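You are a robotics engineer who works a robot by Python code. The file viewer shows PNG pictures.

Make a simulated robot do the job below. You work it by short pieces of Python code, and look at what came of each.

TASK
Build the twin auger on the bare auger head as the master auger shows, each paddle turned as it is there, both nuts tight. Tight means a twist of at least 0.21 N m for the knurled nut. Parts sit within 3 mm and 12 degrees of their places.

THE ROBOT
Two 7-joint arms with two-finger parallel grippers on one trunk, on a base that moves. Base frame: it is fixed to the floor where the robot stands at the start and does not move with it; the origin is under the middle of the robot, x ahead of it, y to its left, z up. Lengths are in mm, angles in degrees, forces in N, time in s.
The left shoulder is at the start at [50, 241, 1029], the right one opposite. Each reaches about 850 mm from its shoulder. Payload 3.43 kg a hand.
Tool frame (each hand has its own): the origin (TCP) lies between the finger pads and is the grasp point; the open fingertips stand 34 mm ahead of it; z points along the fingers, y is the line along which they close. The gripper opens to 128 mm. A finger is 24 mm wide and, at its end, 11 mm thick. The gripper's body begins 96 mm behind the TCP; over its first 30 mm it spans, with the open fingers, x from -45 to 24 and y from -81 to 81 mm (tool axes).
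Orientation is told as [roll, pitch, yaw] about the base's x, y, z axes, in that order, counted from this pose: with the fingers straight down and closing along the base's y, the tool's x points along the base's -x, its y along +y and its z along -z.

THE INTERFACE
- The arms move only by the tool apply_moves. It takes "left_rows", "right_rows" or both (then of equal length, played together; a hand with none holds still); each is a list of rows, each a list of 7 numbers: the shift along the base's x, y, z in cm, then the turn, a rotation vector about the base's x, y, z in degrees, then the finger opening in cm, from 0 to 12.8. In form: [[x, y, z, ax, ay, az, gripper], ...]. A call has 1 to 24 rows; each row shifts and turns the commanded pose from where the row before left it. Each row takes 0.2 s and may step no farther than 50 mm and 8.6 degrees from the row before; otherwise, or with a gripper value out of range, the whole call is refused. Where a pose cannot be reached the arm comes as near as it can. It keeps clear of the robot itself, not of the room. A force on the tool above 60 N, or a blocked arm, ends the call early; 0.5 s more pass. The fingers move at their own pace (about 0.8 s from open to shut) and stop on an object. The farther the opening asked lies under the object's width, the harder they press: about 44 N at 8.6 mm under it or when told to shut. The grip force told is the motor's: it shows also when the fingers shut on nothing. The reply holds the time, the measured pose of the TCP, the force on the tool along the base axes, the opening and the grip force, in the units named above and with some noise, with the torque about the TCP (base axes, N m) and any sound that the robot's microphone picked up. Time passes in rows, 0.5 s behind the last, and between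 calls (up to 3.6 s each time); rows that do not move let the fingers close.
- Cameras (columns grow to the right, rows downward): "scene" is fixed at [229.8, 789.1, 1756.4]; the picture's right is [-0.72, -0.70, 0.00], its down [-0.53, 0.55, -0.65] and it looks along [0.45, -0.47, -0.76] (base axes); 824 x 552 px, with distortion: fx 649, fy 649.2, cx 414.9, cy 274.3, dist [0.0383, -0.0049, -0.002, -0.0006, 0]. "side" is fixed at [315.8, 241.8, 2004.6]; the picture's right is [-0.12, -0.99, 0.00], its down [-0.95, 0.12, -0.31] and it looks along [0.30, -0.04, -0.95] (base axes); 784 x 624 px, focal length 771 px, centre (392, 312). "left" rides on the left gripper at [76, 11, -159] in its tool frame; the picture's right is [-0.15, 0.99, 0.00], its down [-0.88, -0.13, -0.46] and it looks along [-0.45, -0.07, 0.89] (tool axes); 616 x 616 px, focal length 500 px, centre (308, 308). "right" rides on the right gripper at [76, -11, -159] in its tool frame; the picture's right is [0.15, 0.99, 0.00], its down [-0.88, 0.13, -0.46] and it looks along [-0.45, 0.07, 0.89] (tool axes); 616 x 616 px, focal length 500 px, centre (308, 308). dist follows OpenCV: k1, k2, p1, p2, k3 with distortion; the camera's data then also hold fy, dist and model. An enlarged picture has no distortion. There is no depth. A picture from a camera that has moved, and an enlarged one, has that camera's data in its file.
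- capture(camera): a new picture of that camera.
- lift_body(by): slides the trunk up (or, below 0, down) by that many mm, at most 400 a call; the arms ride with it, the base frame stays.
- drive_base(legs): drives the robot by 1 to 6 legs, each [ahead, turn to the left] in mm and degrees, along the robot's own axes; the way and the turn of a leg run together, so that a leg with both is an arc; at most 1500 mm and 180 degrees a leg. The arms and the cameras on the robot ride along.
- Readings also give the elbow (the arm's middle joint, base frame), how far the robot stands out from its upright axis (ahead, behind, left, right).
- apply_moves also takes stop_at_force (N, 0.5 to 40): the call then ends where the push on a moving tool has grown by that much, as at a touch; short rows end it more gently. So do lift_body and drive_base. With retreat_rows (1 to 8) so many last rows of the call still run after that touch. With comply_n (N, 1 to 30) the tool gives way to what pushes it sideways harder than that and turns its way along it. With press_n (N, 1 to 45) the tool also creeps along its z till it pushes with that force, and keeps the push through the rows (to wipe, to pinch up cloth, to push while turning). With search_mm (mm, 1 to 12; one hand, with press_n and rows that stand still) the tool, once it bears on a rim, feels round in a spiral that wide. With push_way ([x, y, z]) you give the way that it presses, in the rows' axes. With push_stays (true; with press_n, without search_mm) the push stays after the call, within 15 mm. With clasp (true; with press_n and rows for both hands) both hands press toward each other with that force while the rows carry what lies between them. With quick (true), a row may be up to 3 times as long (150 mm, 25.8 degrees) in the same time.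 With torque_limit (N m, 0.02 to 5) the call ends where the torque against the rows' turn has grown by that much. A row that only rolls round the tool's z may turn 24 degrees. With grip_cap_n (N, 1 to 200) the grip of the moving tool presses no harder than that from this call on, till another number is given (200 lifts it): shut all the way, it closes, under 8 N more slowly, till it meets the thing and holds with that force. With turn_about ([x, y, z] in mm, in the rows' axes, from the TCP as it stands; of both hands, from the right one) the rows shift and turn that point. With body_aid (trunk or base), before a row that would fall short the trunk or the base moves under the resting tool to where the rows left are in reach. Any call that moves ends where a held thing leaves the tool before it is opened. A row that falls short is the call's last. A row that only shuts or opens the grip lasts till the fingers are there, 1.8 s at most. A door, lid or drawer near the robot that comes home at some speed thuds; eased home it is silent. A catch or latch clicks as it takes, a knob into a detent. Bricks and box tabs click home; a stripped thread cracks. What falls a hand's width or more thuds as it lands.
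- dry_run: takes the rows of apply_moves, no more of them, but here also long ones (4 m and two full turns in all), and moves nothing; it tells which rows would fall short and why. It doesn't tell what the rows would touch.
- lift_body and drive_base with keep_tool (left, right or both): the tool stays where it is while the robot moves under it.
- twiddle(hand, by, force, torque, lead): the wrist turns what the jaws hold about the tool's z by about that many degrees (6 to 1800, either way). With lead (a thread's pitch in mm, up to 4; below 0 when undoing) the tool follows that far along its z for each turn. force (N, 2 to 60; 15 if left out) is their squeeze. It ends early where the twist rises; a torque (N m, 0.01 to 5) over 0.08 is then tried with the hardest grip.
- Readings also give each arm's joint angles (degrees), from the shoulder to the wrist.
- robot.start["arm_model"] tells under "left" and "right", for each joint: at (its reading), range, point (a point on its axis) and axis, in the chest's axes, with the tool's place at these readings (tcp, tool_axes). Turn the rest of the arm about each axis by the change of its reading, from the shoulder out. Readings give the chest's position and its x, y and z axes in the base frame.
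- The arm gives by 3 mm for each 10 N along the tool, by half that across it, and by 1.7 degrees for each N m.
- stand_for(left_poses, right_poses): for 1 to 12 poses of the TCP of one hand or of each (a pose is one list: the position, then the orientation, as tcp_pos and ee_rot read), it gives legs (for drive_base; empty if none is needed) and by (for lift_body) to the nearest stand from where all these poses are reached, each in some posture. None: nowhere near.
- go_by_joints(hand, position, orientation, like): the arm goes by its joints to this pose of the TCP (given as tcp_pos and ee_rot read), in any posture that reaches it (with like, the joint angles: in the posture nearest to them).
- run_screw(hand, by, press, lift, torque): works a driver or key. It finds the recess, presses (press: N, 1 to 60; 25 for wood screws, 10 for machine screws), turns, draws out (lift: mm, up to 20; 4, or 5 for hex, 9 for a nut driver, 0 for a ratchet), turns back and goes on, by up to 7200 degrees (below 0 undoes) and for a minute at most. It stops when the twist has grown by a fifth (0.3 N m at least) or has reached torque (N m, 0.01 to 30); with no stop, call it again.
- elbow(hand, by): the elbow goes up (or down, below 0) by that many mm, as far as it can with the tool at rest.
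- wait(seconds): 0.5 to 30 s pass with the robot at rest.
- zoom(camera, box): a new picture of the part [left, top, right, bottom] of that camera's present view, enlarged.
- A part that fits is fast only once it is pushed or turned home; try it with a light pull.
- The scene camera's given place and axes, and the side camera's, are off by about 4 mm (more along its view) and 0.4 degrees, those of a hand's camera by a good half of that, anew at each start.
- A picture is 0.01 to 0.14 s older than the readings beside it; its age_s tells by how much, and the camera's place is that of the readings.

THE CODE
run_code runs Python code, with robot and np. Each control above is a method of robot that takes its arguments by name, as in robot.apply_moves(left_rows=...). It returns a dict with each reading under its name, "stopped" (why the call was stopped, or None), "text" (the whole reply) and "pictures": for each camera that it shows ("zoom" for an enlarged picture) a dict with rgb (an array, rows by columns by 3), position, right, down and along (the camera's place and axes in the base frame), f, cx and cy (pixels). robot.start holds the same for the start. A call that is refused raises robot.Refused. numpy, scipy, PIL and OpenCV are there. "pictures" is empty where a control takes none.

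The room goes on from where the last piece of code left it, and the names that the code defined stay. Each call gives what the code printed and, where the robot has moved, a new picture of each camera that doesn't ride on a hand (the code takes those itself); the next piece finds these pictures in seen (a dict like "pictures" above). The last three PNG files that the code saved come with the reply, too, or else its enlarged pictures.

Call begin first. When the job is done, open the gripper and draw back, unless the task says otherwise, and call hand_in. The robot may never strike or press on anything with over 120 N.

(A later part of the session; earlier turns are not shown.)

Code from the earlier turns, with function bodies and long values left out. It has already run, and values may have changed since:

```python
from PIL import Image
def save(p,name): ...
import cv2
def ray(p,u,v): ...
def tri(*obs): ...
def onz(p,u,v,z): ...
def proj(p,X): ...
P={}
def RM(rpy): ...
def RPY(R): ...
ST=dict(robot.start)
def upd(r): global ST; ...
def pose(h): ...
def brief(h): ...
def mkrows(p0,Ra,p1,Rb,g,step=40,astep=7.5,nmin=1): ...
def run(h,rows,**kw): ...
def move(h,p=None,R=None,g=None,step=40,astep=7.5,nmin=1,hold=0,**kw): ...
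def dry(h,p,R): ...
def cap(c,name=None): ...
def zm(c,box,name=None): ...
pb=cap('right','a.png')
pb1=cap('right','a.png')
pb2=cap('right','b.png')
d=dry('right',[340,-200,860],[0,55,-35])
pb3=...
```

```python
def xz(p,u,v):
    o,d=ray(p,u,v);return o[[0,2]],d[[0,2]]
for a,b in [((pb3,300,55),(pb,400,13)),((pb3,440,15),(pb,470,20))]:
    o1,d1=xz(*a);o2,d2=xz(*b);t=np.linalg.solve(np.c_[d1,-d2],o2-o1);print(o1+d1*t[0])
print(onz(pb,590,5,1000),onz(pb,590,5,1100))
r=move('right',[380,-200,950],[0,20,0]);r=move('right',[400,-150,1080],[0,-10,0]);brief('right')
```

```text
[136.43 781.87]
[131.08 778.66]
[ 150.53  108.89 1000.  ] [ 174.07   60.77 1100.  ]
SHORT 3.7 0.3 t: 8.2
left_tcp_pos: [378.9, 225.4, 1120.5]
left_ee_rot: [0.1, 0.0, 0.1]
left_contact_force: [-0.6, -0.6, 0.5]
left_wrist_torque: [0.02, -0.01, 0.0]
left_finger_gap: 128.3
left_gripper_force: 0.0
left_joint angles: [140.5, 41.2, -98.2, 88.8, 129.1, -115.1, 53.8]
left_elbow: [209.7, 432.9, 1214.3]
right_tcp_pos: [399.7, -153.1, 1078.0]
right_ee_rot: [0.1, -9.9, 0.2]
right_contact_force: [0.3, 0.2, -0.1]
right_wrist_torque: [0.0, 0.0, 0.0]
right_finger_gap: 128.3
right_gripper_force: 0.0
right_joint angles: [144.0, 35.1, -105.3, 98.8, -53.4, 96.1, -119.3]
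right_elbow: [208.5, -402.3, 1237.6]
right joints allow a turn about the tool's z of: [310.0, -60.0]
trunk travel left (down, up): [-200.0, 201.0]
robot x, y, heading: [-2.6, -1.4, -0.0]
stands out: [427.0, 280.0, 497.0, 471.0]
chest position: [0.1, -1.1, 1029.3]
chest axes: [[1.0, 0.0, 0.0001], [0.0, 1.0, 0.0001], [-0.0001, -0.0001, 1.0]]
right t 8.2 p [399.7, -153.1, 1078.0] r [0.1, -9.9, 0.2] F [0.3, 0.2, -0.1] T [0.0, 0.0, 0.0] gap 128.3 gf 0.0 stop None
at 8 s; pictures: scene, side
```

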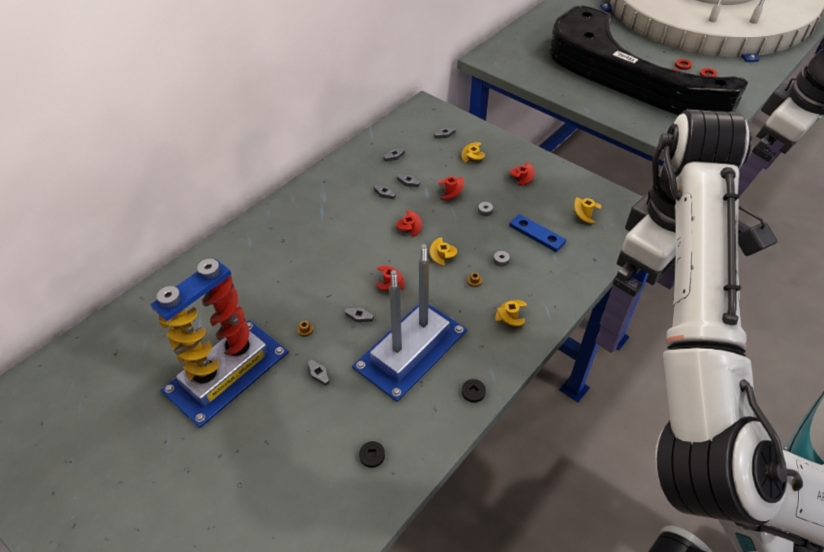

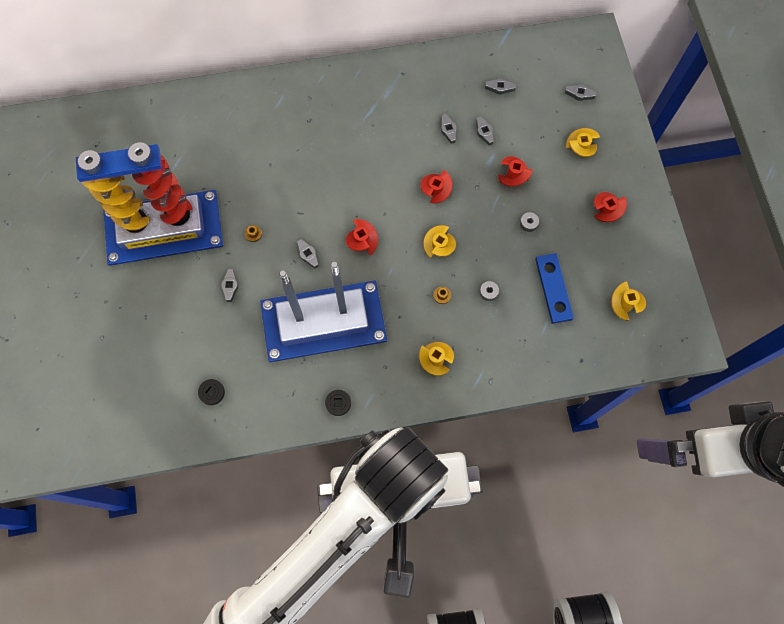

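```python
r=upd(robot.lift_body(by=80));print(r['stopped'])
r=upd(robot.drive_base(legs=[[0,50],[196,0],[0,-47],[185,0]]));print(r['text'])
```

```text
None
t: 17.1
left_tcp_pos: [676.5, 405.0, 1200.3]
left_ee_rot: [0.0, 0.0, 3.2]
left_contact_force: [1.3, -1.6, -0.1]
left_wrist_torque: [-0.02, -0.01, 0.01]
left_finger_gap: 128.3
left_gripper_force: 0.0
left_joint angles: [140.4, 41.2, -98.1, 88.6, 129.1, -115.2, 53.8]
left_elbow: [496.1, 600.3, 1296.1]
right_tcp_pos: [717.5, 29.5, 1158.3]
right_ee_rot: [0.2, -9.8, 3.4]
right_contact_force: [-0.1, 0.2, 1.0]
right_wrist_torque: [0.02, 0.01, 0.02]
right_finger_gap: 128.3
right_gripper_force: 0.1
right_joint angles: [144.8, 35.0, -106.4, 98.8, -52.7, 95.5, -119.8]
right_elbow: [538.7, -228.3, 1318.0]
trunk travel left (down, up): [-280.0, 121.0]
robot x, y, heading: [309.8, 156.9, 3.0]
stands out: [427.0, 280.0, 497.0, 470.0]
chest position: [310.0, 159.1, 1108.4]
chest axes: [[0.9984, 0.0558, -0.0004], [-0.0558, 0.9984, 0.0], [0.0004, 0.0, 1.0]]
at 17 s; pictures: scene, side
```

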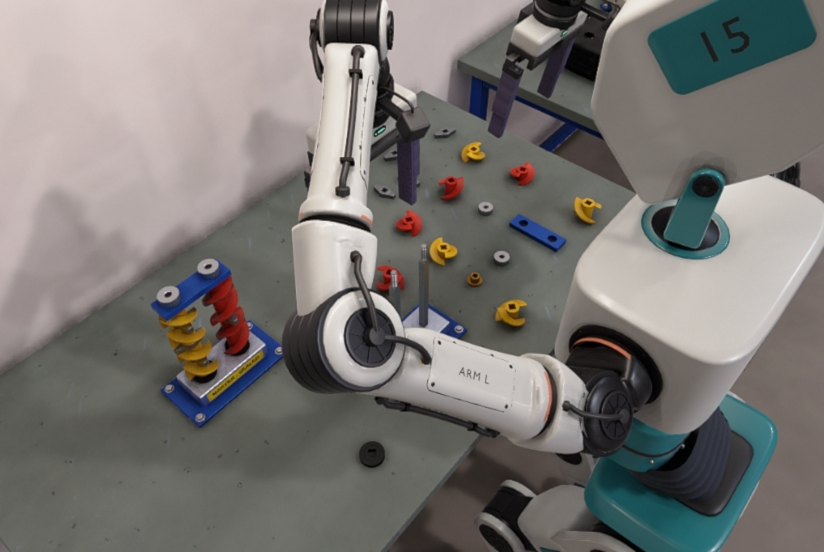

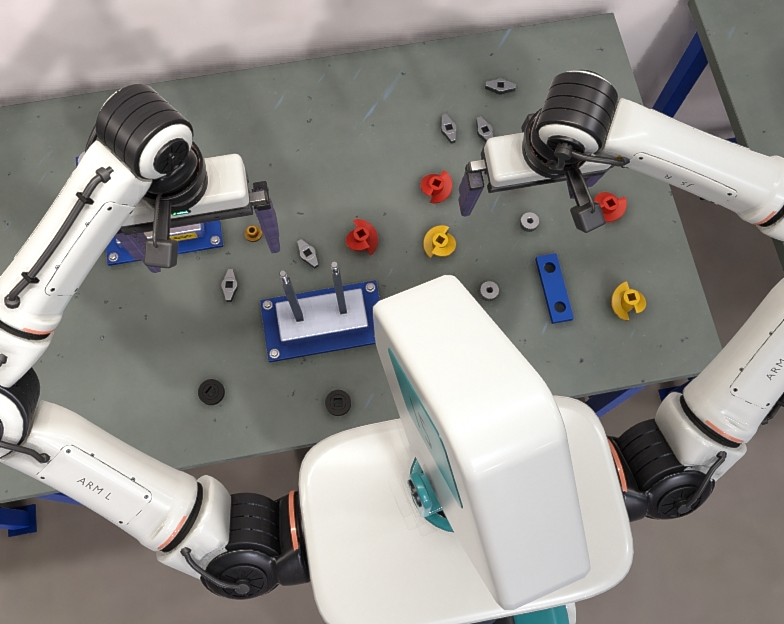

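```python
print(dry('left',[700,560,1130],[0,-40,3])['text'])
r=move('left',[700,560,1130],[0,-40,3]);brief('left')
d=dry('left',[760,555,960],[0,-60,3]);print(d['text'])
if 'every row' in d['text']:
    r=move('left',[760,555,960],[0,-60,3],hold=2);brief('left');print(ST['left_elbow'],ST['left_joint angles'])
    m1=cap('left','a.png')
```

```text
every row is in reach
left t 18.8 p [700.8, 558.8, 1128.3] r [-0.3, -40.2, 3.1] F [0.7, -0.5, 0.2] T [-0.03, 0.01, 0.01] gap 128.3 gf 0.1 stop None
every row is in reach
left t 20.3 p [757.8, 555.5, 961.0] r [0.1, -60.0, 3.1] F [-0.7, -1.1, -0.3] T [-0.05, 0.03, 0.05] gap 128.3 gf 0.0 stop None
[300.7, 706.4, 1078.2] [124.2, 100.8, -129.0, 138.9, 34.6, -49.3, 58.2]
at 20 s; pictures: scene, side, a.png
```

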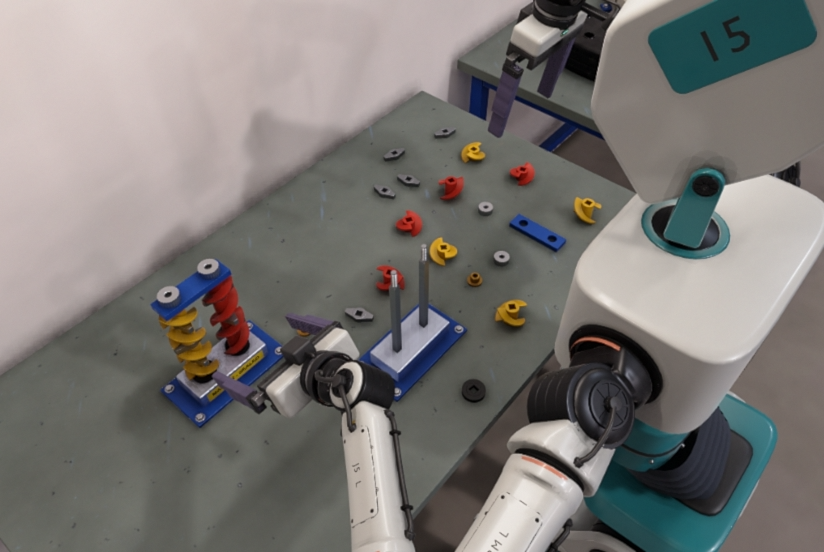

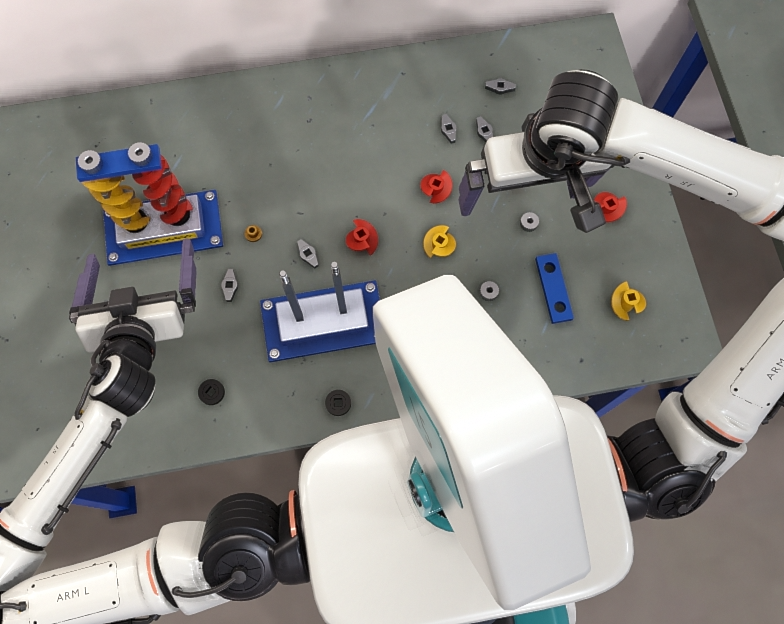

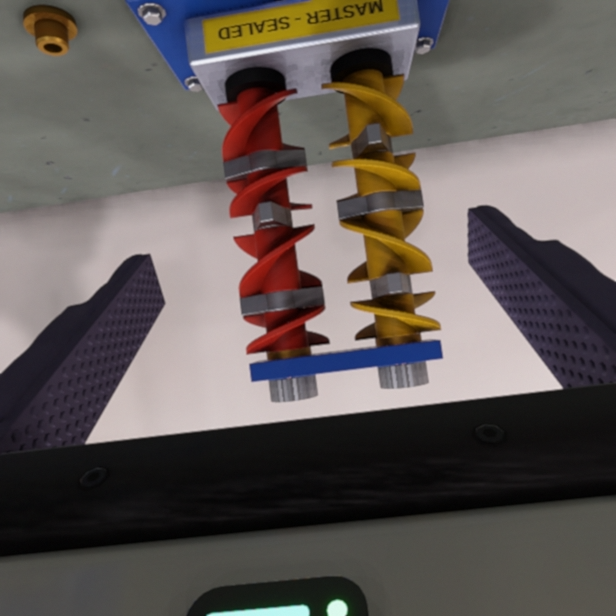

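```python
from PIL import ImageDraw
def rect(p,O,U,V,ur,vr,s,name=None,grid=10,lab=True):
    # image of plane O+u*U+v*V ; u to right, v up ; s px per mm
    us=np.arange(ur[0],ur[1],1/s);vs=np.arange(vr[1],vr[0],-1/s)
    X=np.asarray(O,float)+us[None,:,None]*np.asarray(U,float)+vs[:,None,None]*np.asarray(V,float)
    uv=proj(p,X).astype('float32')
    im=cv2.remap(np.asarray(p['rgb']).astype('uint8'),uv[...,0]-0.5,uv[...,1]-0.5,cv2.INTER_CUBIC)
    I=Image.fromarray(im)
    if grid:
        D=ImageDraw.Draw(I)
        for v in np.arange(np.ceil(vr[0]/grid)*grid,vr[1],grid):
            y=(vr[1]-v)*s;D.line([(0,y),(12,y)],fill=(0,255,255));D.text((14,y-5),str(int(v)),fill=(0,255,255))
        for u in np.arange(np.ceil(ur[0]/grid)*grid,ur[1],grid):
            x=(u-ur[0])*s;D.line([(x,0),(x,10)],fill=(0,255,255));D.text((x-6,12),str(int(u)),fill=(0,255,255))
    if name:I.save(name)
    return I
a=np.radians(3.2);EX=np.array([np.cos(a),np.sin(a),0]);EY=np.array([-np.sin(a),np.cos(a),0]);EZ=np.array([0,0,1.])
MC=np.array([914.8,572.6,0])
mz1=zm('left',[130,20,530,420])
rect(mz1,MC,-EY,EZ,(-90,90),(760,1030),4.5,'a.png')
mz2=zm('left',[210,40,450,280]);mz3=zm('left',[220,190,460,430])
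rect(mz2,MC,-EY,EZ,(-75,75),(790,920),7,'b.png')
rect(mz3,MC,-EY,EZ,(-75,75),(900,1025),7,'c.png')
```

```text
at 20 s; pictures: a.png, b.png, c.png
```

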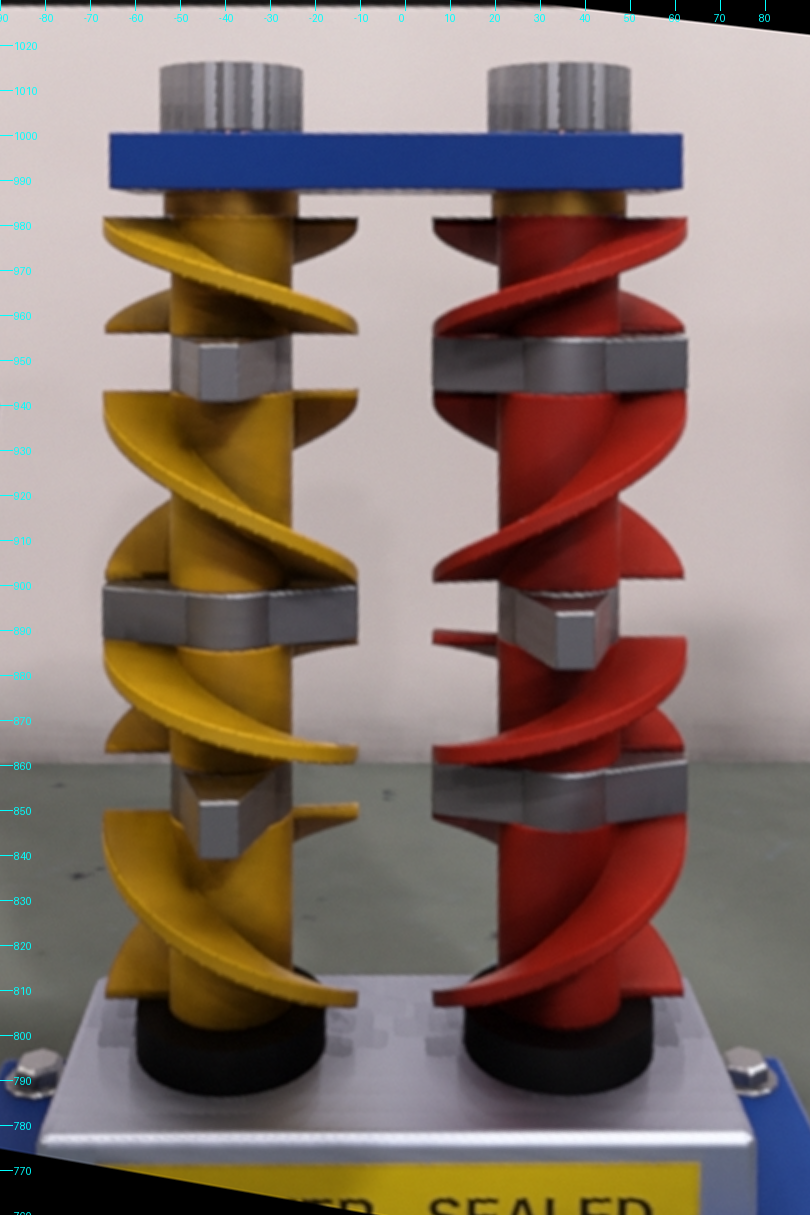

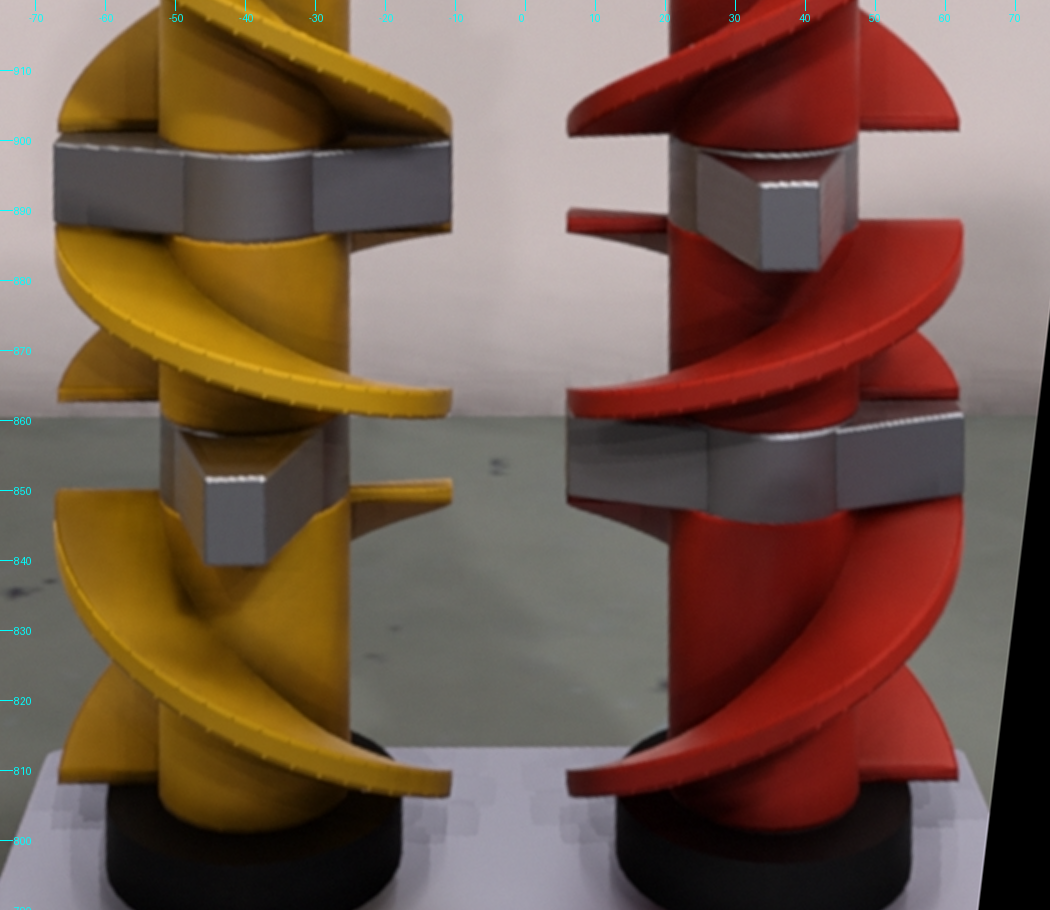

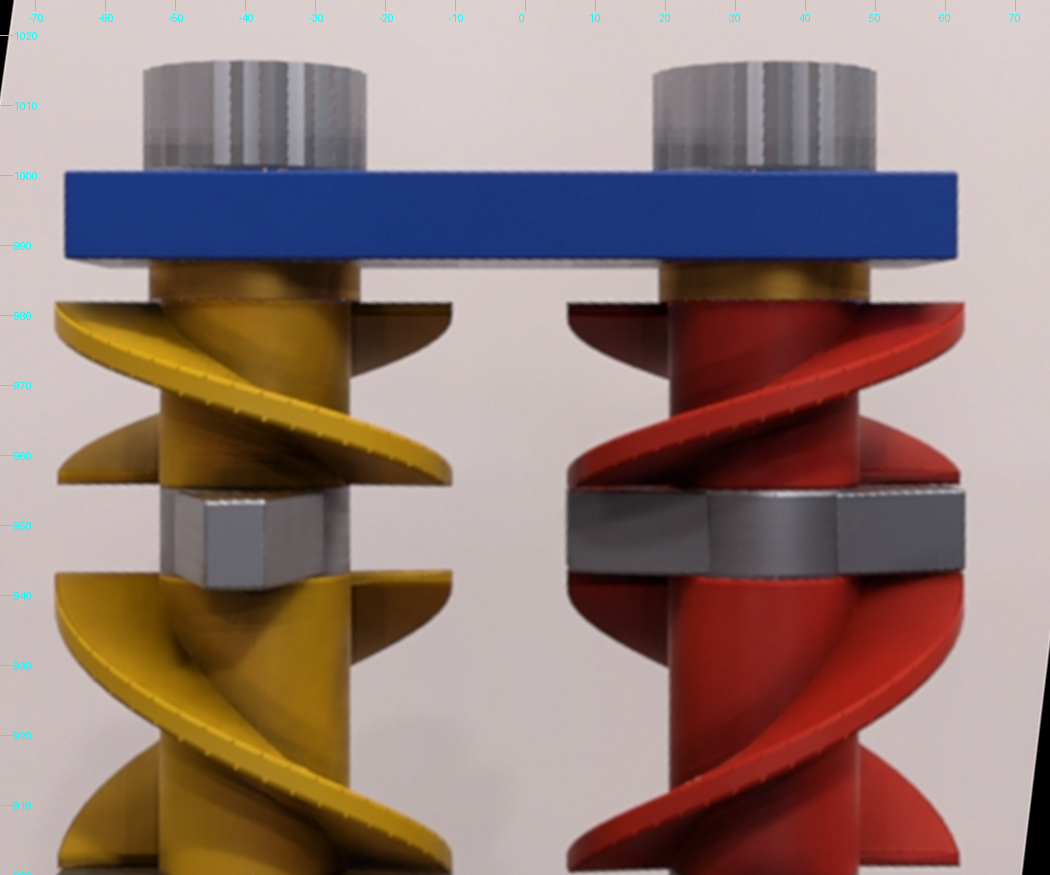

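```python
def settle(h,p,R,n=2,**kw):
    r=move(h,p,R,hold=1,**kw);return r
def look(h,X,half,name=None):
    p=cap(h);u,v=proj(p,X);d=(np.asarray(X)-p['position'])@p['along'];w=half*p['f']/d
    w=min(w,300);u=np.clip(u,w,616-w);v=np.clip(v,w,616-w)
    return zm(h,[u-w,v-w,u+w,v+w],name)
d=dry('left',[690,530,1000],[0,-60,-30]);print(d['text'])
r=move('left',[690,530,1000],[0,-60,-30]);brief('left')
d=dry('left',[635,445,990],[0,-60,-55]);print(d['text'])
if 'every row' in d['text']:
    r=move('left',[635,445,990],[0,-60,-55],hold=2);brief('left')
    s1=cap('left','a.png')
    s1L=look('left',[706,345,995],25);s1R=look('left',[711,273,995],25)
    Image.fromarray(np.hstack([s1L['rgb'][::-1,::-1],s1R['rgb'][::-1,::-1]])).save('b.png')
```

```text
every row is in reach
left t 21.8 p [690.5, 530.0, 1000.2] r [0.3, -60.2, -30.1] F [0.5, 0.2, 0.0] T [0.0, -0.01, 0.04] gap 128.3 gf 0.2 stop None
every row is in reach
left t 23.4 p [636.0, 445.8, 990.1] r [0.1, -59.8, -55.1] F [0.7, 0.3, -0.2] T [0.0, -0.03, 0.01] gap 128.3 gf 0.1 stop None
at 23 s; pictures: scene, side, a.png, b.png
```

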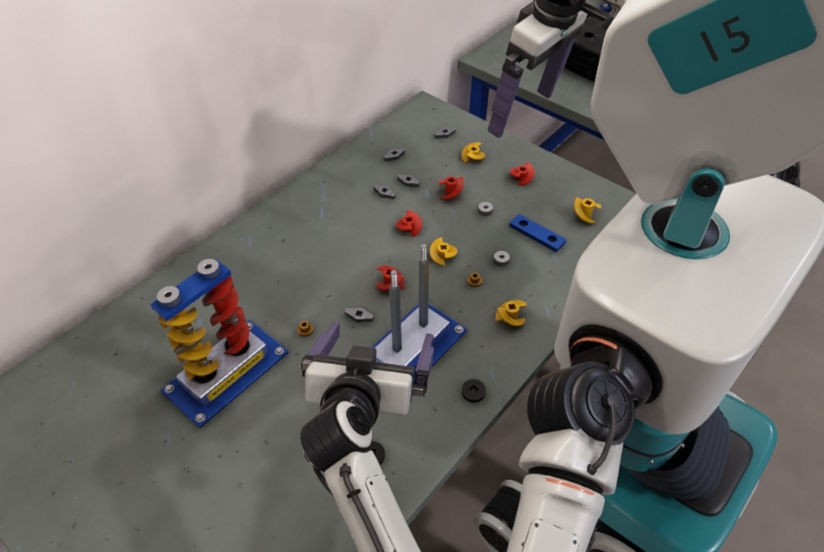

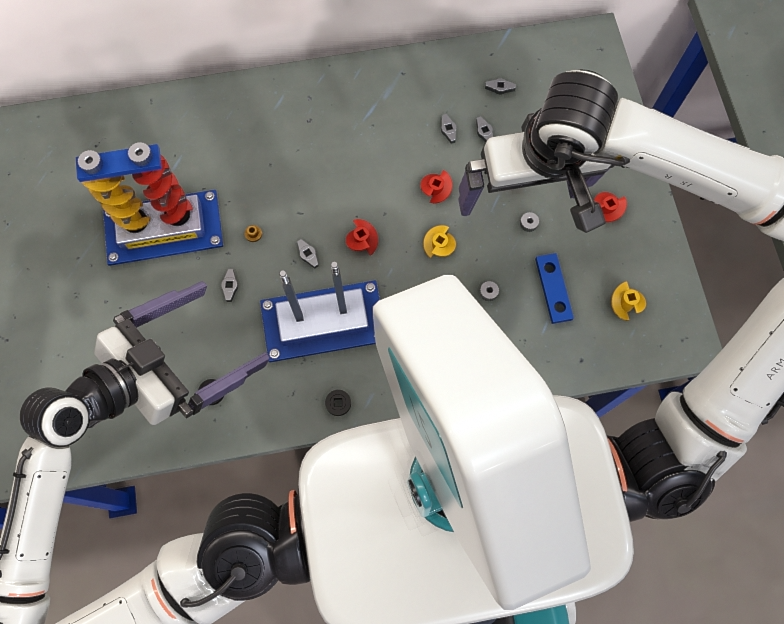

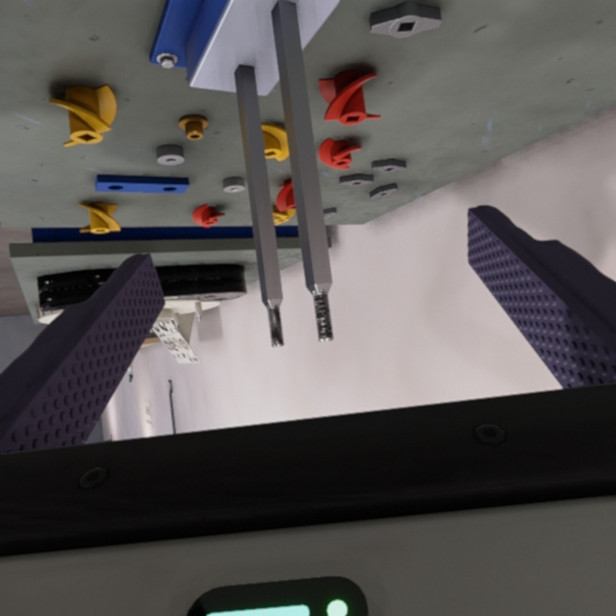

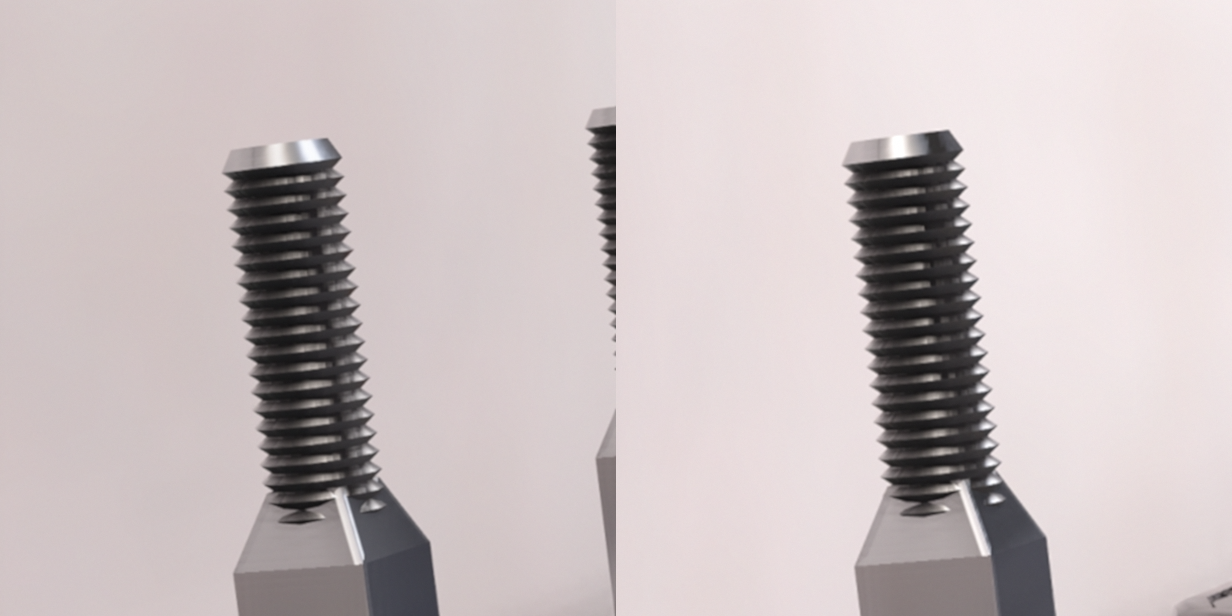

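```python
import time
t0=time.time()
for i in range(4):
    r=robot.capture(camera='left');p=r['pictures']['left'];print(list(p['position']),list(p['along']),r.get('left_tcp_pos'),r.get('t'))
print(time.time()-t0, r.keys())
for i in range(5):
    r=upd(robot.wait(seconds=0.5));brief('left');p=cap('left');print(list(p['position']),list(p['along']))
print(time.time()-t0)
pp,R=pose('left');print(R.T@(p['position']-pp),R.T@p['right'],R.T@p['down'],R.T@p['along'])
```

```text
[np.float64(543.8), np.float64(597.8), np.float64(1004.5)] [np.float64(0.5162), np.float64(-0.8545), np.float64(-0.0579)] None None
[np.float64(543.8), np.float64(597.8), np.float64(1004.5)] [np.float64(0.5162), np.float64(-0.8545), np.float64(-0.0579)] None None
[np.float64(543.8), np.float64(597.8), np.float64(1004.5)] [np.float64(0.5162), np.float64(-0.8545), np.float64(-0.0579)] None None
[np.float64(543.8), np.float64(597.8), np.float64(1004.5)] [np.float64(0.5162), np.float64(-0.8545), np.float64(-0.0579)] None None
2.339951276779175 dict_keys(['stopped', 'text', 'taken', 'pictures'])
left t 23.9 p [636.0, 445.9, 990.0] r [0.1, -59.7, -55.0] F [-0.5, -0.5, -0.3] T [0.02, 0.01, 0.03] gap 128.3 gf 0.0 stop None
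[np.float64(543.8), np.float64(597.9), np.float64(1004.5)] [np.float64(0.5167), np.float64(-0.8542), np.float64(-0.0579)]
left t 24.4 p [636.0, 446.0, 990.1] r [0.1, -59.7, -55.0] F [-0.1, -0.4, -0.3] T [0.01, 0.0, -0.03] gap 128.3 gf 0.1 stop None
[np.float64(543.8), np.float64(597.9), np.float64(1004.5)] [np.float64(0.5169), np.float64(-0.8541), np.float64(-0.0578)]
left t 24.9 p [636.1, 446.0, 990.1] r [0.1, -59.7, -55.0] F [-0.3, 0.6, -0.7] T [-0.01, 0.02, 0.01] gap 128.3 gf 0.0 stop None
[np.float64(543.8), np.float64(597.9), np.float64(1004.5)] [np.float64(0.5169), np.float64(-0.8541), np.float64(-0.0578)]
left t 25.4 p [636.1, 446.0, 990.1] r [0.1, -59.7, -55.0] F [0.2, -0.1, -0.1] T [0.01, 0.0, -0.03] gap 128.3 gf 0.1 stop None
[np.float64(543.8), np.float64(597.9), np.float64(1004.5)] [np.float64(0.5169), np.float64(-0.8541), np.float64(-0.0578)]
left t 26.0 p [636.1, 446.0, 990.1] r [0.1, -59.7, -55.0] F [0.7, -0.2, 1.1] T [-0.04, -0.02, -0.01] gap 128.3 gf 0.0 stop None
[np.float64(543.8), np.float64(597.9), np.float64(1004.5)] [np.float64(0.5169), np.float64(-0.8541), np.float64(-0.0578)]
6.370185852050781
[  77.06   11.8  -160.39] [-0.15  0.99  0.  ] [-0.88 -0.13 -0.46] [-0.45 -0.07  0.89]
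at 26 s; pictures: scene, side
```

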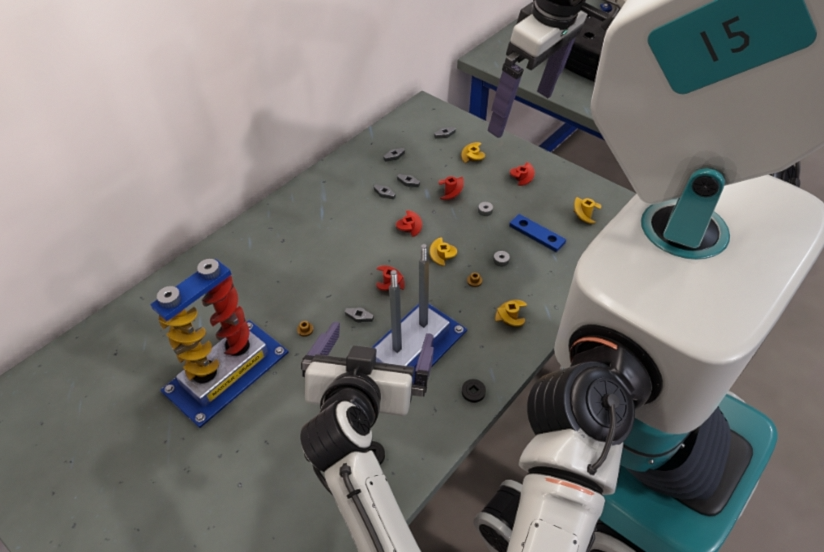

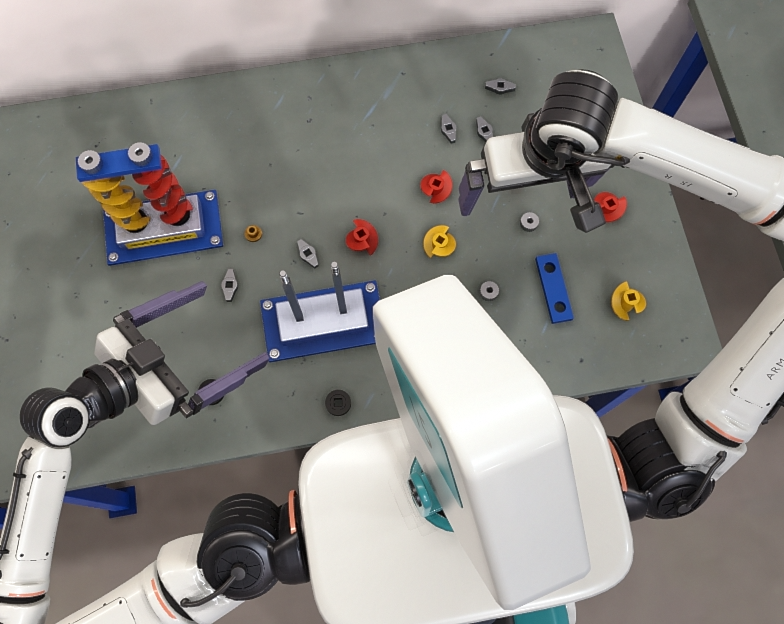

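```python
def snap(h,feats):
    out={'h':h,'pose':pose(h),'full':cap(h),'z':{}}
    p=out['full']
    for k,(X,half) in feats.items():
        u,v=proj(p,X);d=(np.asarray(X)-p['position'])@p['along'];w=max(half*p['f']/d,30)
        lim=(452-u*0.108 if h=='left' else 402+u*0.108)
        if d>0 and w<u<616-w and w<v<lim-w*0.4:
            out['z'][k]=zm(h,[u-w,v-w,u+w,v+w])
    return out
FE={'sL':(np.array([706,345,1008.]),14),'sR':(np.array([711,273,1008.]),14),'pad2':(P['pad2'],36),'pad1':(P['pad1'],36),'bush1':(P['bush1'],24),
    'disc1':(P['disc1'],30),'disc2':(P['disc2'],30)}
CAL={'left':[],'right':[]}
r=move('left',[636,446,1090],[0,-45,-55])
views=[([680,370,1070],[0,-40,-55]),([705,330,1075],[0,-20,-85]),([705,320,1075],[0,0,-85]),([700,320,1075],[0,0,-40]),([700,320,1075],[0,0,0]),([690,320,1070],[0,-35,0]),([700,330,1075],[0,-10,40]),([700,330,1075],[0,0,85])]
for pz,o in views:
    d=dry('left',pz,o)
    if 'every row' not in d['text']: print(pz,o,d['text']);continue
    r=move('left',pz,o,hold=1);upd(robot.wait(seconds=1.0));brief('left');print(ST['left_joint angles'],ST['chest position'])
    CAL['left'].append(snap('left',FE))
def mont(ims,n=4,sz=308,name='a.png'):
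    ims=[cv2.resize(np.asarray(i).astype('uint8'),(sz,sz),interpolation=cv2.INTER_AREA) for i in ims]
    while len(ims)%n: ims.append(np.zeros((sz,sz,3),'uint8'))
    Image.fromarray(np.vstack([np.hstack(ims[i:i+n]) for i in range(0,len(ims),n)])).save(name)
mont([c['full']['rgb'] for c in CAL['left']],4,380,'a.png')
mont([z['rgb'] for c in CAL['left'] for z in c['z'].values()],8,190,'b.png')
print([list(c['z']) for c in CAL['left']])
```

```text
left t 29.2 p [680.0, 369.2, 1069.6] r [-0.4, -40.4, -54.9] F [-0.2, -0.7, 0.3] T [0.0, -0.02, -0.01] gap 128.3 gf 0.0 stop None
[125.9, 77.8, -96.6, 128.8, 117.6, -66.9, -4.2] [311.5, 159.4, 1106.4]
left t 31.8 p [705.2, 330.1, 1075.7] r [0.3, -19.9, -85.0] F [-0.2, 0.5, 0.2] T [-0.01, 0.01, -0.01] gap 128.3 gf 0.0 stop None
[122.1, 50.0, -94.3, 106.2, 125.4, -86.0, -29.0] [311.5, 159.4, 1106.4]
left t 34.0 p [704.2, 318.4, 1075.1] r [-0.3, 0.0, -85.0] F [-0.2, 0.9, 0.6] T [0.01, 0.01, -0.02] gap 128.3 gf 0.0 stop None
[126.3, 34.8, -98.5, 100.7, 121.7, -97.0, -22.5] [310.7, 158.9, 1109.3]
left t 36.7 p [700.0, 321.6, 1074.0] r [-0.2, 0.0, -40.1] F [-0.1, -0.1, 0.4] T [-0.01, 0.01, -0.01] gap 128.3 gf 0.1 stop None
[132.5, 34.6, -105.7, 102.0, 125.6, -92.8, 20.1] [310.7, 158.9, 1108.8]
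left t 39.3 p [700.7, 320.5, 1076.0] r [-0.2, 0.0, -0.3] F [-0.3, 0.0, -0.2] T [0.01, -0.01, -0.02] gap 128.3 gf 0.1 stop None
[138.3, 32.5, -113.1, 101.8, 129.7, -88.6, 57.0] [310.7, 158.9, 1109.6]
left t 42.0 p [689.7, 319.3, 1070.8] r [0.1, -34.9, 0.5] F [-0.2, 0.0, 0.7] T [0.01, 0.02, 0.0] gap 128.3 gf 0.1 stop None
[150.8, 40.9, -114.1, 134.6, 99.8, -70.7, 85.8] [310.7, 158.9, 1109.4]
left t 44.7 p [701.1, 329.5, 1074.2] r [-0.1, -10.1, 39.8] F [0.2, -0.3, -0.1] T [0.02, 0.01, -0.01] gap 128.3 gf 0.1 stop None
[145.0, 30.7, -117.6, 108.1, 124.9, -84.7, 100.6] [310.7, 158.9, 1108.8]
left t 47.5 p [699.7, 330.0, 1075.1] r [0.0, 0.0, 85.0] F [0.8, 0.4, 0.3] T [0.01, -0.01, 0.02] gap 128.3 gf 0.2 stop None
[144.9, 31.3, -122.0, 102.4, 134.4, -84.6, 137.2] [310.6, 158.3, 1110.3]
[['sL', 'sR'], ['sL', 'sR', 'disc2'], ['sL', 'sR', 'pad2', 'disc2'], ['sL', 'sR', 'pad2', 'pad1', 'bush1', 'disc2'], ['sL', 'sR', 'pad2', 'pad1', 'bush1'], ['sL', 'sR', 'pad2', 'bush1'], ['sL', 'sR', 'pad2', 'pad1', 'bush1', 'disc1'], ['sL', 'sR', 'pad2', 'pad1', 'bush1', 'disc1', 'disc2']]
at 47 s; pictures: scene, side, a.png, b.png
```

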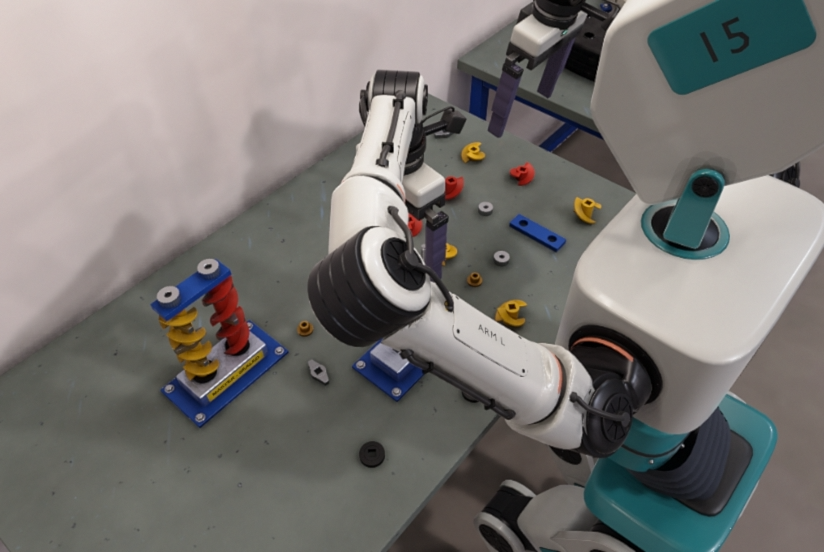

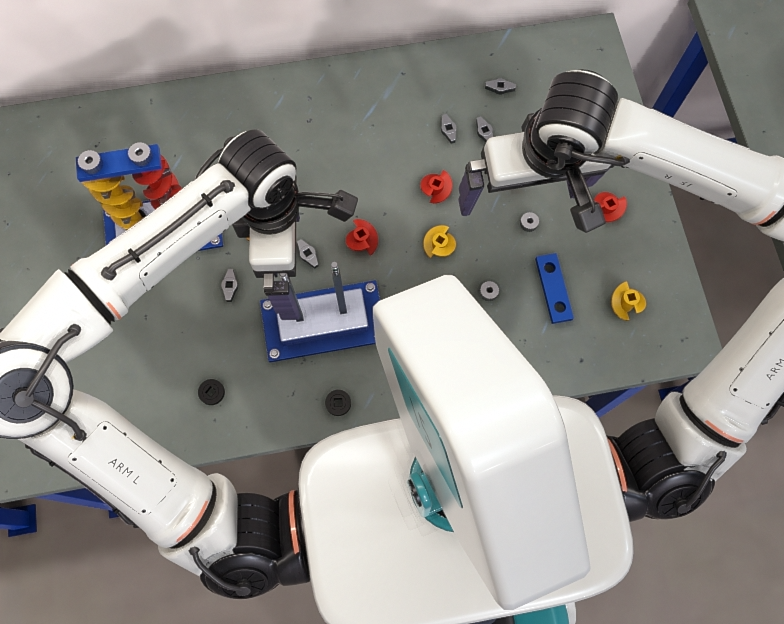

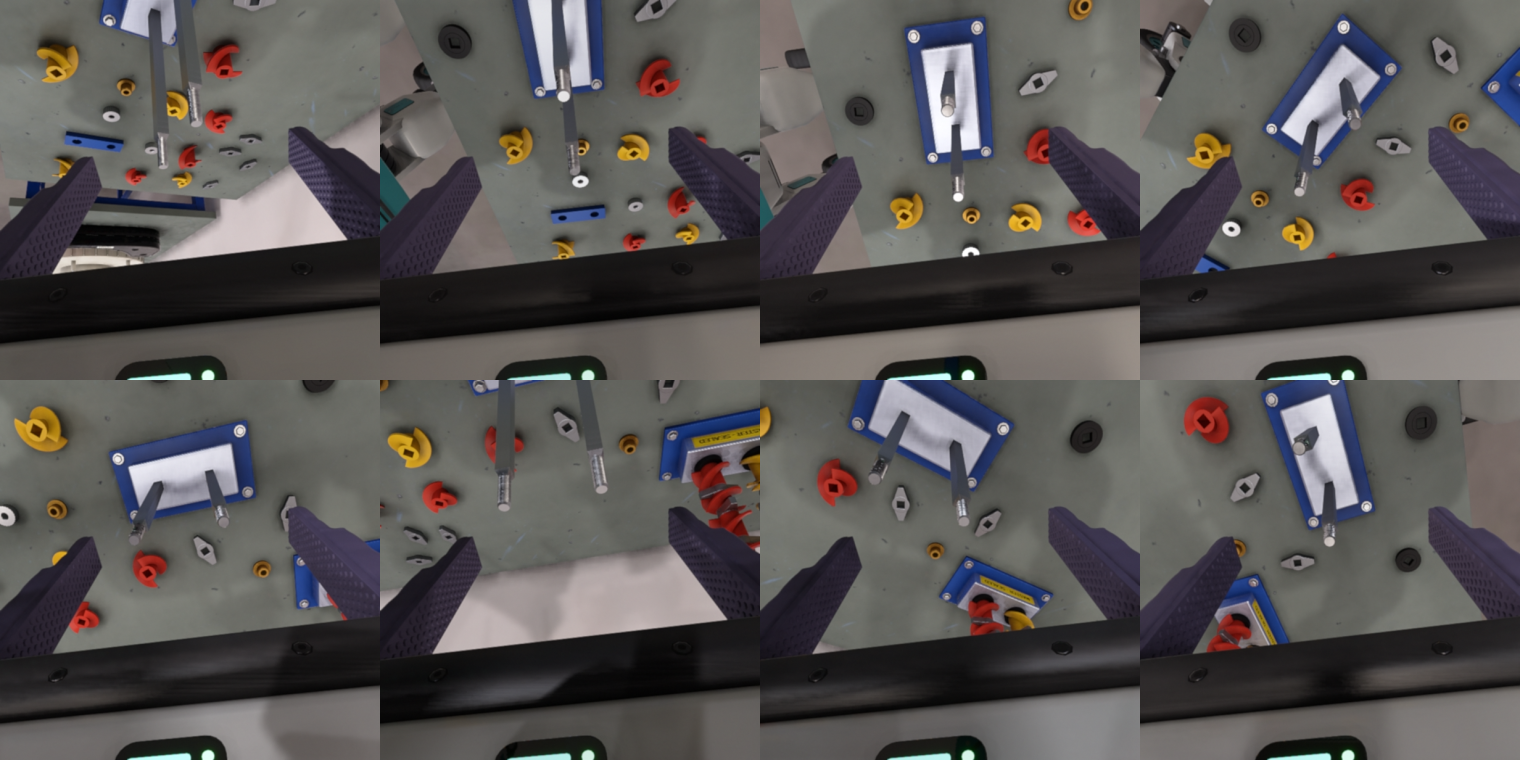

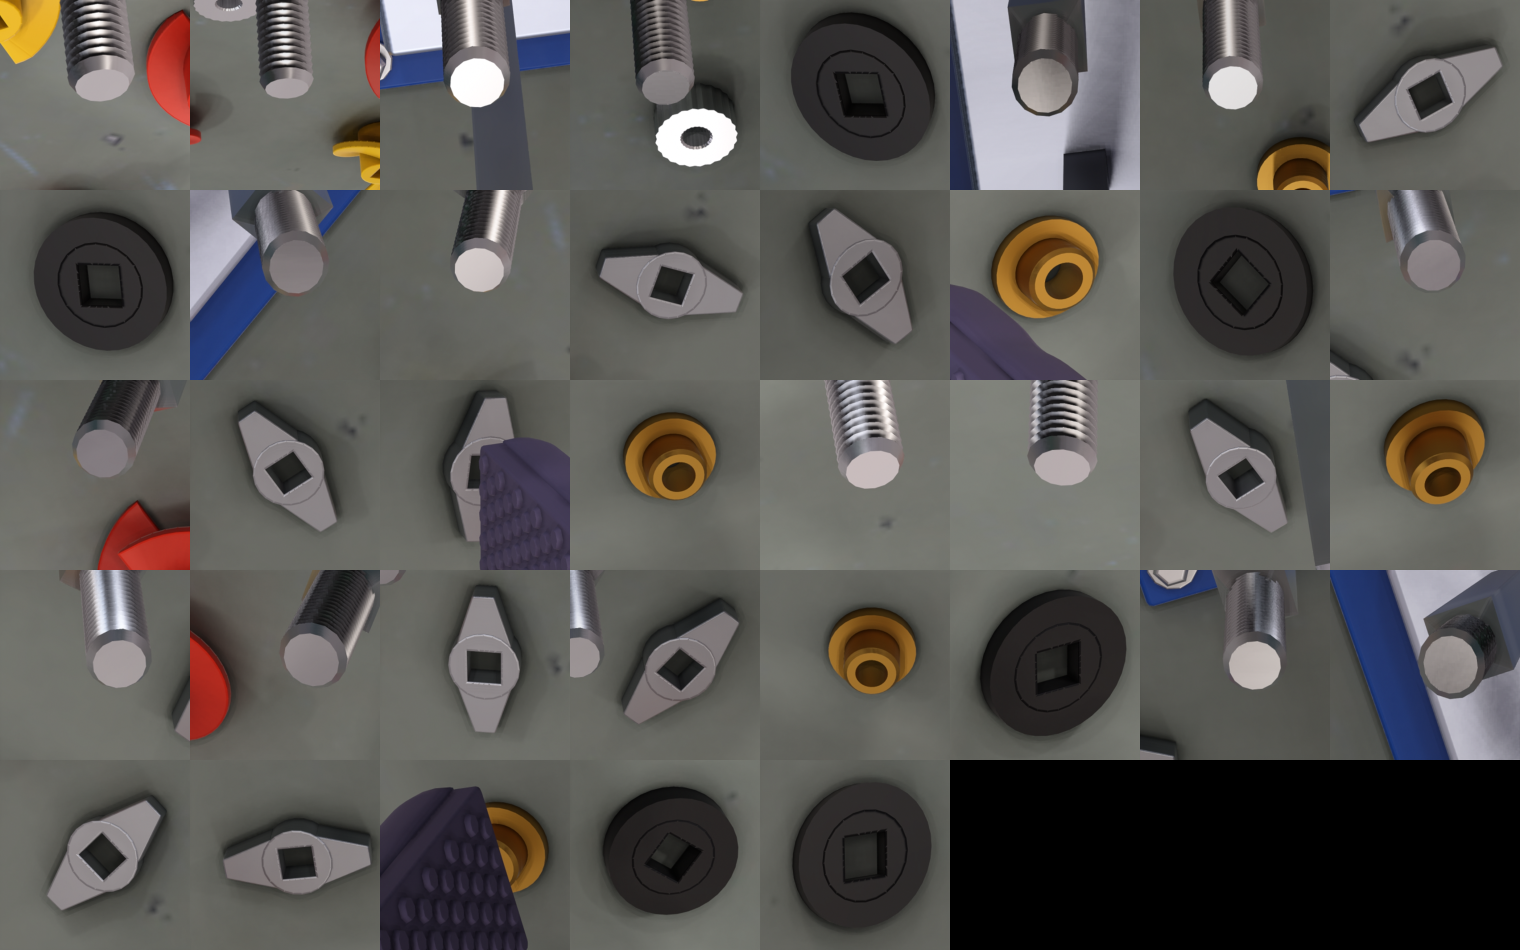

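```python
r=move('left',[680,470,1100],[0,0,30]);r=move('left',[600,600,1080],[0,-10,0]);brief('left')
FE.update({'bush2':(P['bush2'],24),'nut1':(P['nut1'],24),'y2':(P['y2'],36),'r1':(P['r1'],36),'y1':(P['y1'],36)})
views=[([680,230,1075],[0,-40,55]),([705,280,1075],[0,-20,85]),([705,295,1075],[0,0,93]),([700,295,1075],[0,0,45]),([700,295,1075],[0,0,0]),([690,290,1070],[0,-30,10]),([700,270,1075],[0,0,-40]),([700,250,1075],[0,0,-85])]
for pz,o in views:
    d=dry('right',pz,o)
    if 'every row' not in d['text']: print(pz,o,d['text']);continue
    r=move('right',pz,o,hold=1);upd(robot.wait(seconds=1.0));brief('right');print(ST['right_joint angles'],ST['chest position'])
    CAL['right'].append(snap('right',FE))
mont([c['full']['rgb'] for c in CAL['right']],4,380,'a.png')
mont([z['rgb'] for c in CAL['right'] for z in c['z'].values()],8,190,'b.png')
print([list(c['z']) for c in CAL['right']])
```

```text
SHORT 9.8 1.8 t: 51.4
left_tcp_pos: [604.3, 591.2, 1080.8]
left_ee_rot: [-0.3, -9.8, 1.8]
left_contact_force: [0.1, 0.0, 0.0]
left_wrist_torque: [0.02, -0.02, 0.03]
left_finger_gap: 128.3
left_gripper_force: 0.1
left_joint angles: [167.6, 86.7, -127.0, 117.4, 108.6, -115.3, 32.5]
left_elbow: [350.5, 712.5, 1141.6]
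left hand out of reach, approached as far as the arm can: row 5 (row 5: joint 1, 6 at its end (1 is at the shoulder); short by 10.0 mm and 2.0 degrees)
right_tcp_pos: [717.6, 29.5, 1158.7]
right_ee_rot: [0.2, -9.8, 3.4]
right_contact_force: [0.1, -0.1, 0.2]
right_wrist_torque: [-0.03, 0.01, 0.0]
right_finger_gap: 128.3
right_gripper_force: 0.0
right_joint angles: [144.7, 35.1, -106.4, 99.2, -52.9, 95.2, -119.6]
right_elbow: [541.5, -231.8, 1322.8]
left joints allow a turn about the tool's z of: [200.0, -140.0]
trunk travel left (down, up): [-280.0, 121.0]
robot x, y, heading: [310.3, 156.9, 3.0]
stands out: [426.0, 280.0, 611.0, 471.0]
chest position: [311.2, 159.0, 1110.7]
chest axes: [[0.9984, 0.0557, 0.0002], [-0.0557, 0.9984, 0.0], [-0.0002, 0.0, 1.0]]
left t 51.4 p [604.3, 591.2, 1080.8] r [-0.3, -9.8, 1.8] F [0.1, 0.0, 0.0] T [0.02, -0.02, 0.03] gap 128.3 gf 0.1 stop None
right t 54.5 p [681.3, 230.7, 1073.4] r [-0.1, -40.0, 54.8] F [-0.1, 0.6, -0.6] T [0.01, 0.02, -0.01] gap 128.3 gf 0.1 stop None
[132.6, 27.0, -99.6, 124.0, -83.7, 50.4, -127.5] [311.2, 159.4, 1108.8]
[705, 280, 1075] [0, -20, 85] right hand would fall short: row 5 (row 5: joint 7 at its end (1 is at the shoulder); short by 3.0 mm and 2.0 degrees; another posture of the arm reaches the last pose; with body_aid the robot looks for a place from which the rows are in reach)
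[705, 295, 1075] [0, 0, 93] right hand would fall short: row 7, 8 (row 7: joint 6, 7 at its end (1 is at the shoulder); short by 8.0 mm and 9.0 degrees; another posture of the arm reaches the last pose; with body_aid the robot looks for a place from which the rows are in reach)
right t 57.3 p [700.0, 293.7, 1076.8] r [0.3, 0.0, 45.2] F [-0.4, -0.7, -0.1] T [0.02, 0.03, 0.02] gap 128.3 gf 0.1 stop None
[126.2, -9.7, -98.0, 65.4, -51.7, 92.8, -148.5] [311.2, 159.4, 1108.8]
right t 60.1 p [699.9, 296.4, 1074.1] r [-0.2, -0.1, 0.0] F [-1.0, 0.1, 0.1] T [0.0, 0.01, 0.02] gap 128.3 gf 0.2 stop None
[131.3, -11.1, -105.5, 65.4, -43.8, 88.6, -106.7] [311.2, 159.4, 1108.9]
right t 62.8 p [688.7, 290.8, 1069.8] r [0.5, -29.8, 9.5] F [0.1, 0.0, 0.0] T [0.02, 0.02, 0.02] gap 128.3 gf 0.0 stop None
[147.5, -6.3, -107.2, 97.2, -63.2, 64.9, -91.5] [311.2, 159.4, 1109.3]
right t 65.9 p [700.9, 269.4, 1075.1] r [-0.5, -0.4, -39.7] F [-0.2, -0.6, -0.1] T [0.01, 0.03, 0.03] gap 128.3 gf 0.0 stop None
[137.3, -8.1, -113.0, 71.2, -36.2, 84.3, -71.1] [311.6, 158.5, 1108.8]
right t 69.0 p [700.2, 249.0, 1074.7] r [0.3, 0.3, -84.7] F [-0.1, 0.5, -0.3] T [-0.03, -0.02, -0.02] gap 128.3 gf 0.1 stop None
[144.3, -6.9, -121.3, 76.6, -27.2, 78.7, -31.7] [311.6, 158.5, 1108.6]
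[['sL', 'sR', 'pad2', 'pad1', 'bush1', 'disc1'], ['sL', 'sR', 'pad2', 'pad1', 'bush1', 'disc1', 'disc2', 'r1'], ['sL', 'sR', 'pad2', 'pad1', 'bush1', 'disc1', 'bush2', 'r1', 'y1'], ['sL', 'sR', 'pad2', 'pad1', 'bush1', 'r1'], ['sL', 'sR', 'pad2', 'pad1', 'bush1', 'bush2', 'nut1', 'y2', 'r1', 'y1'], ['sR', 'pad2', 'disc2', 'bush2', 'nut1', 'y2', 'r1', 'y1']]
at 69 s; pictures: scene, side, a.png, b.png
```

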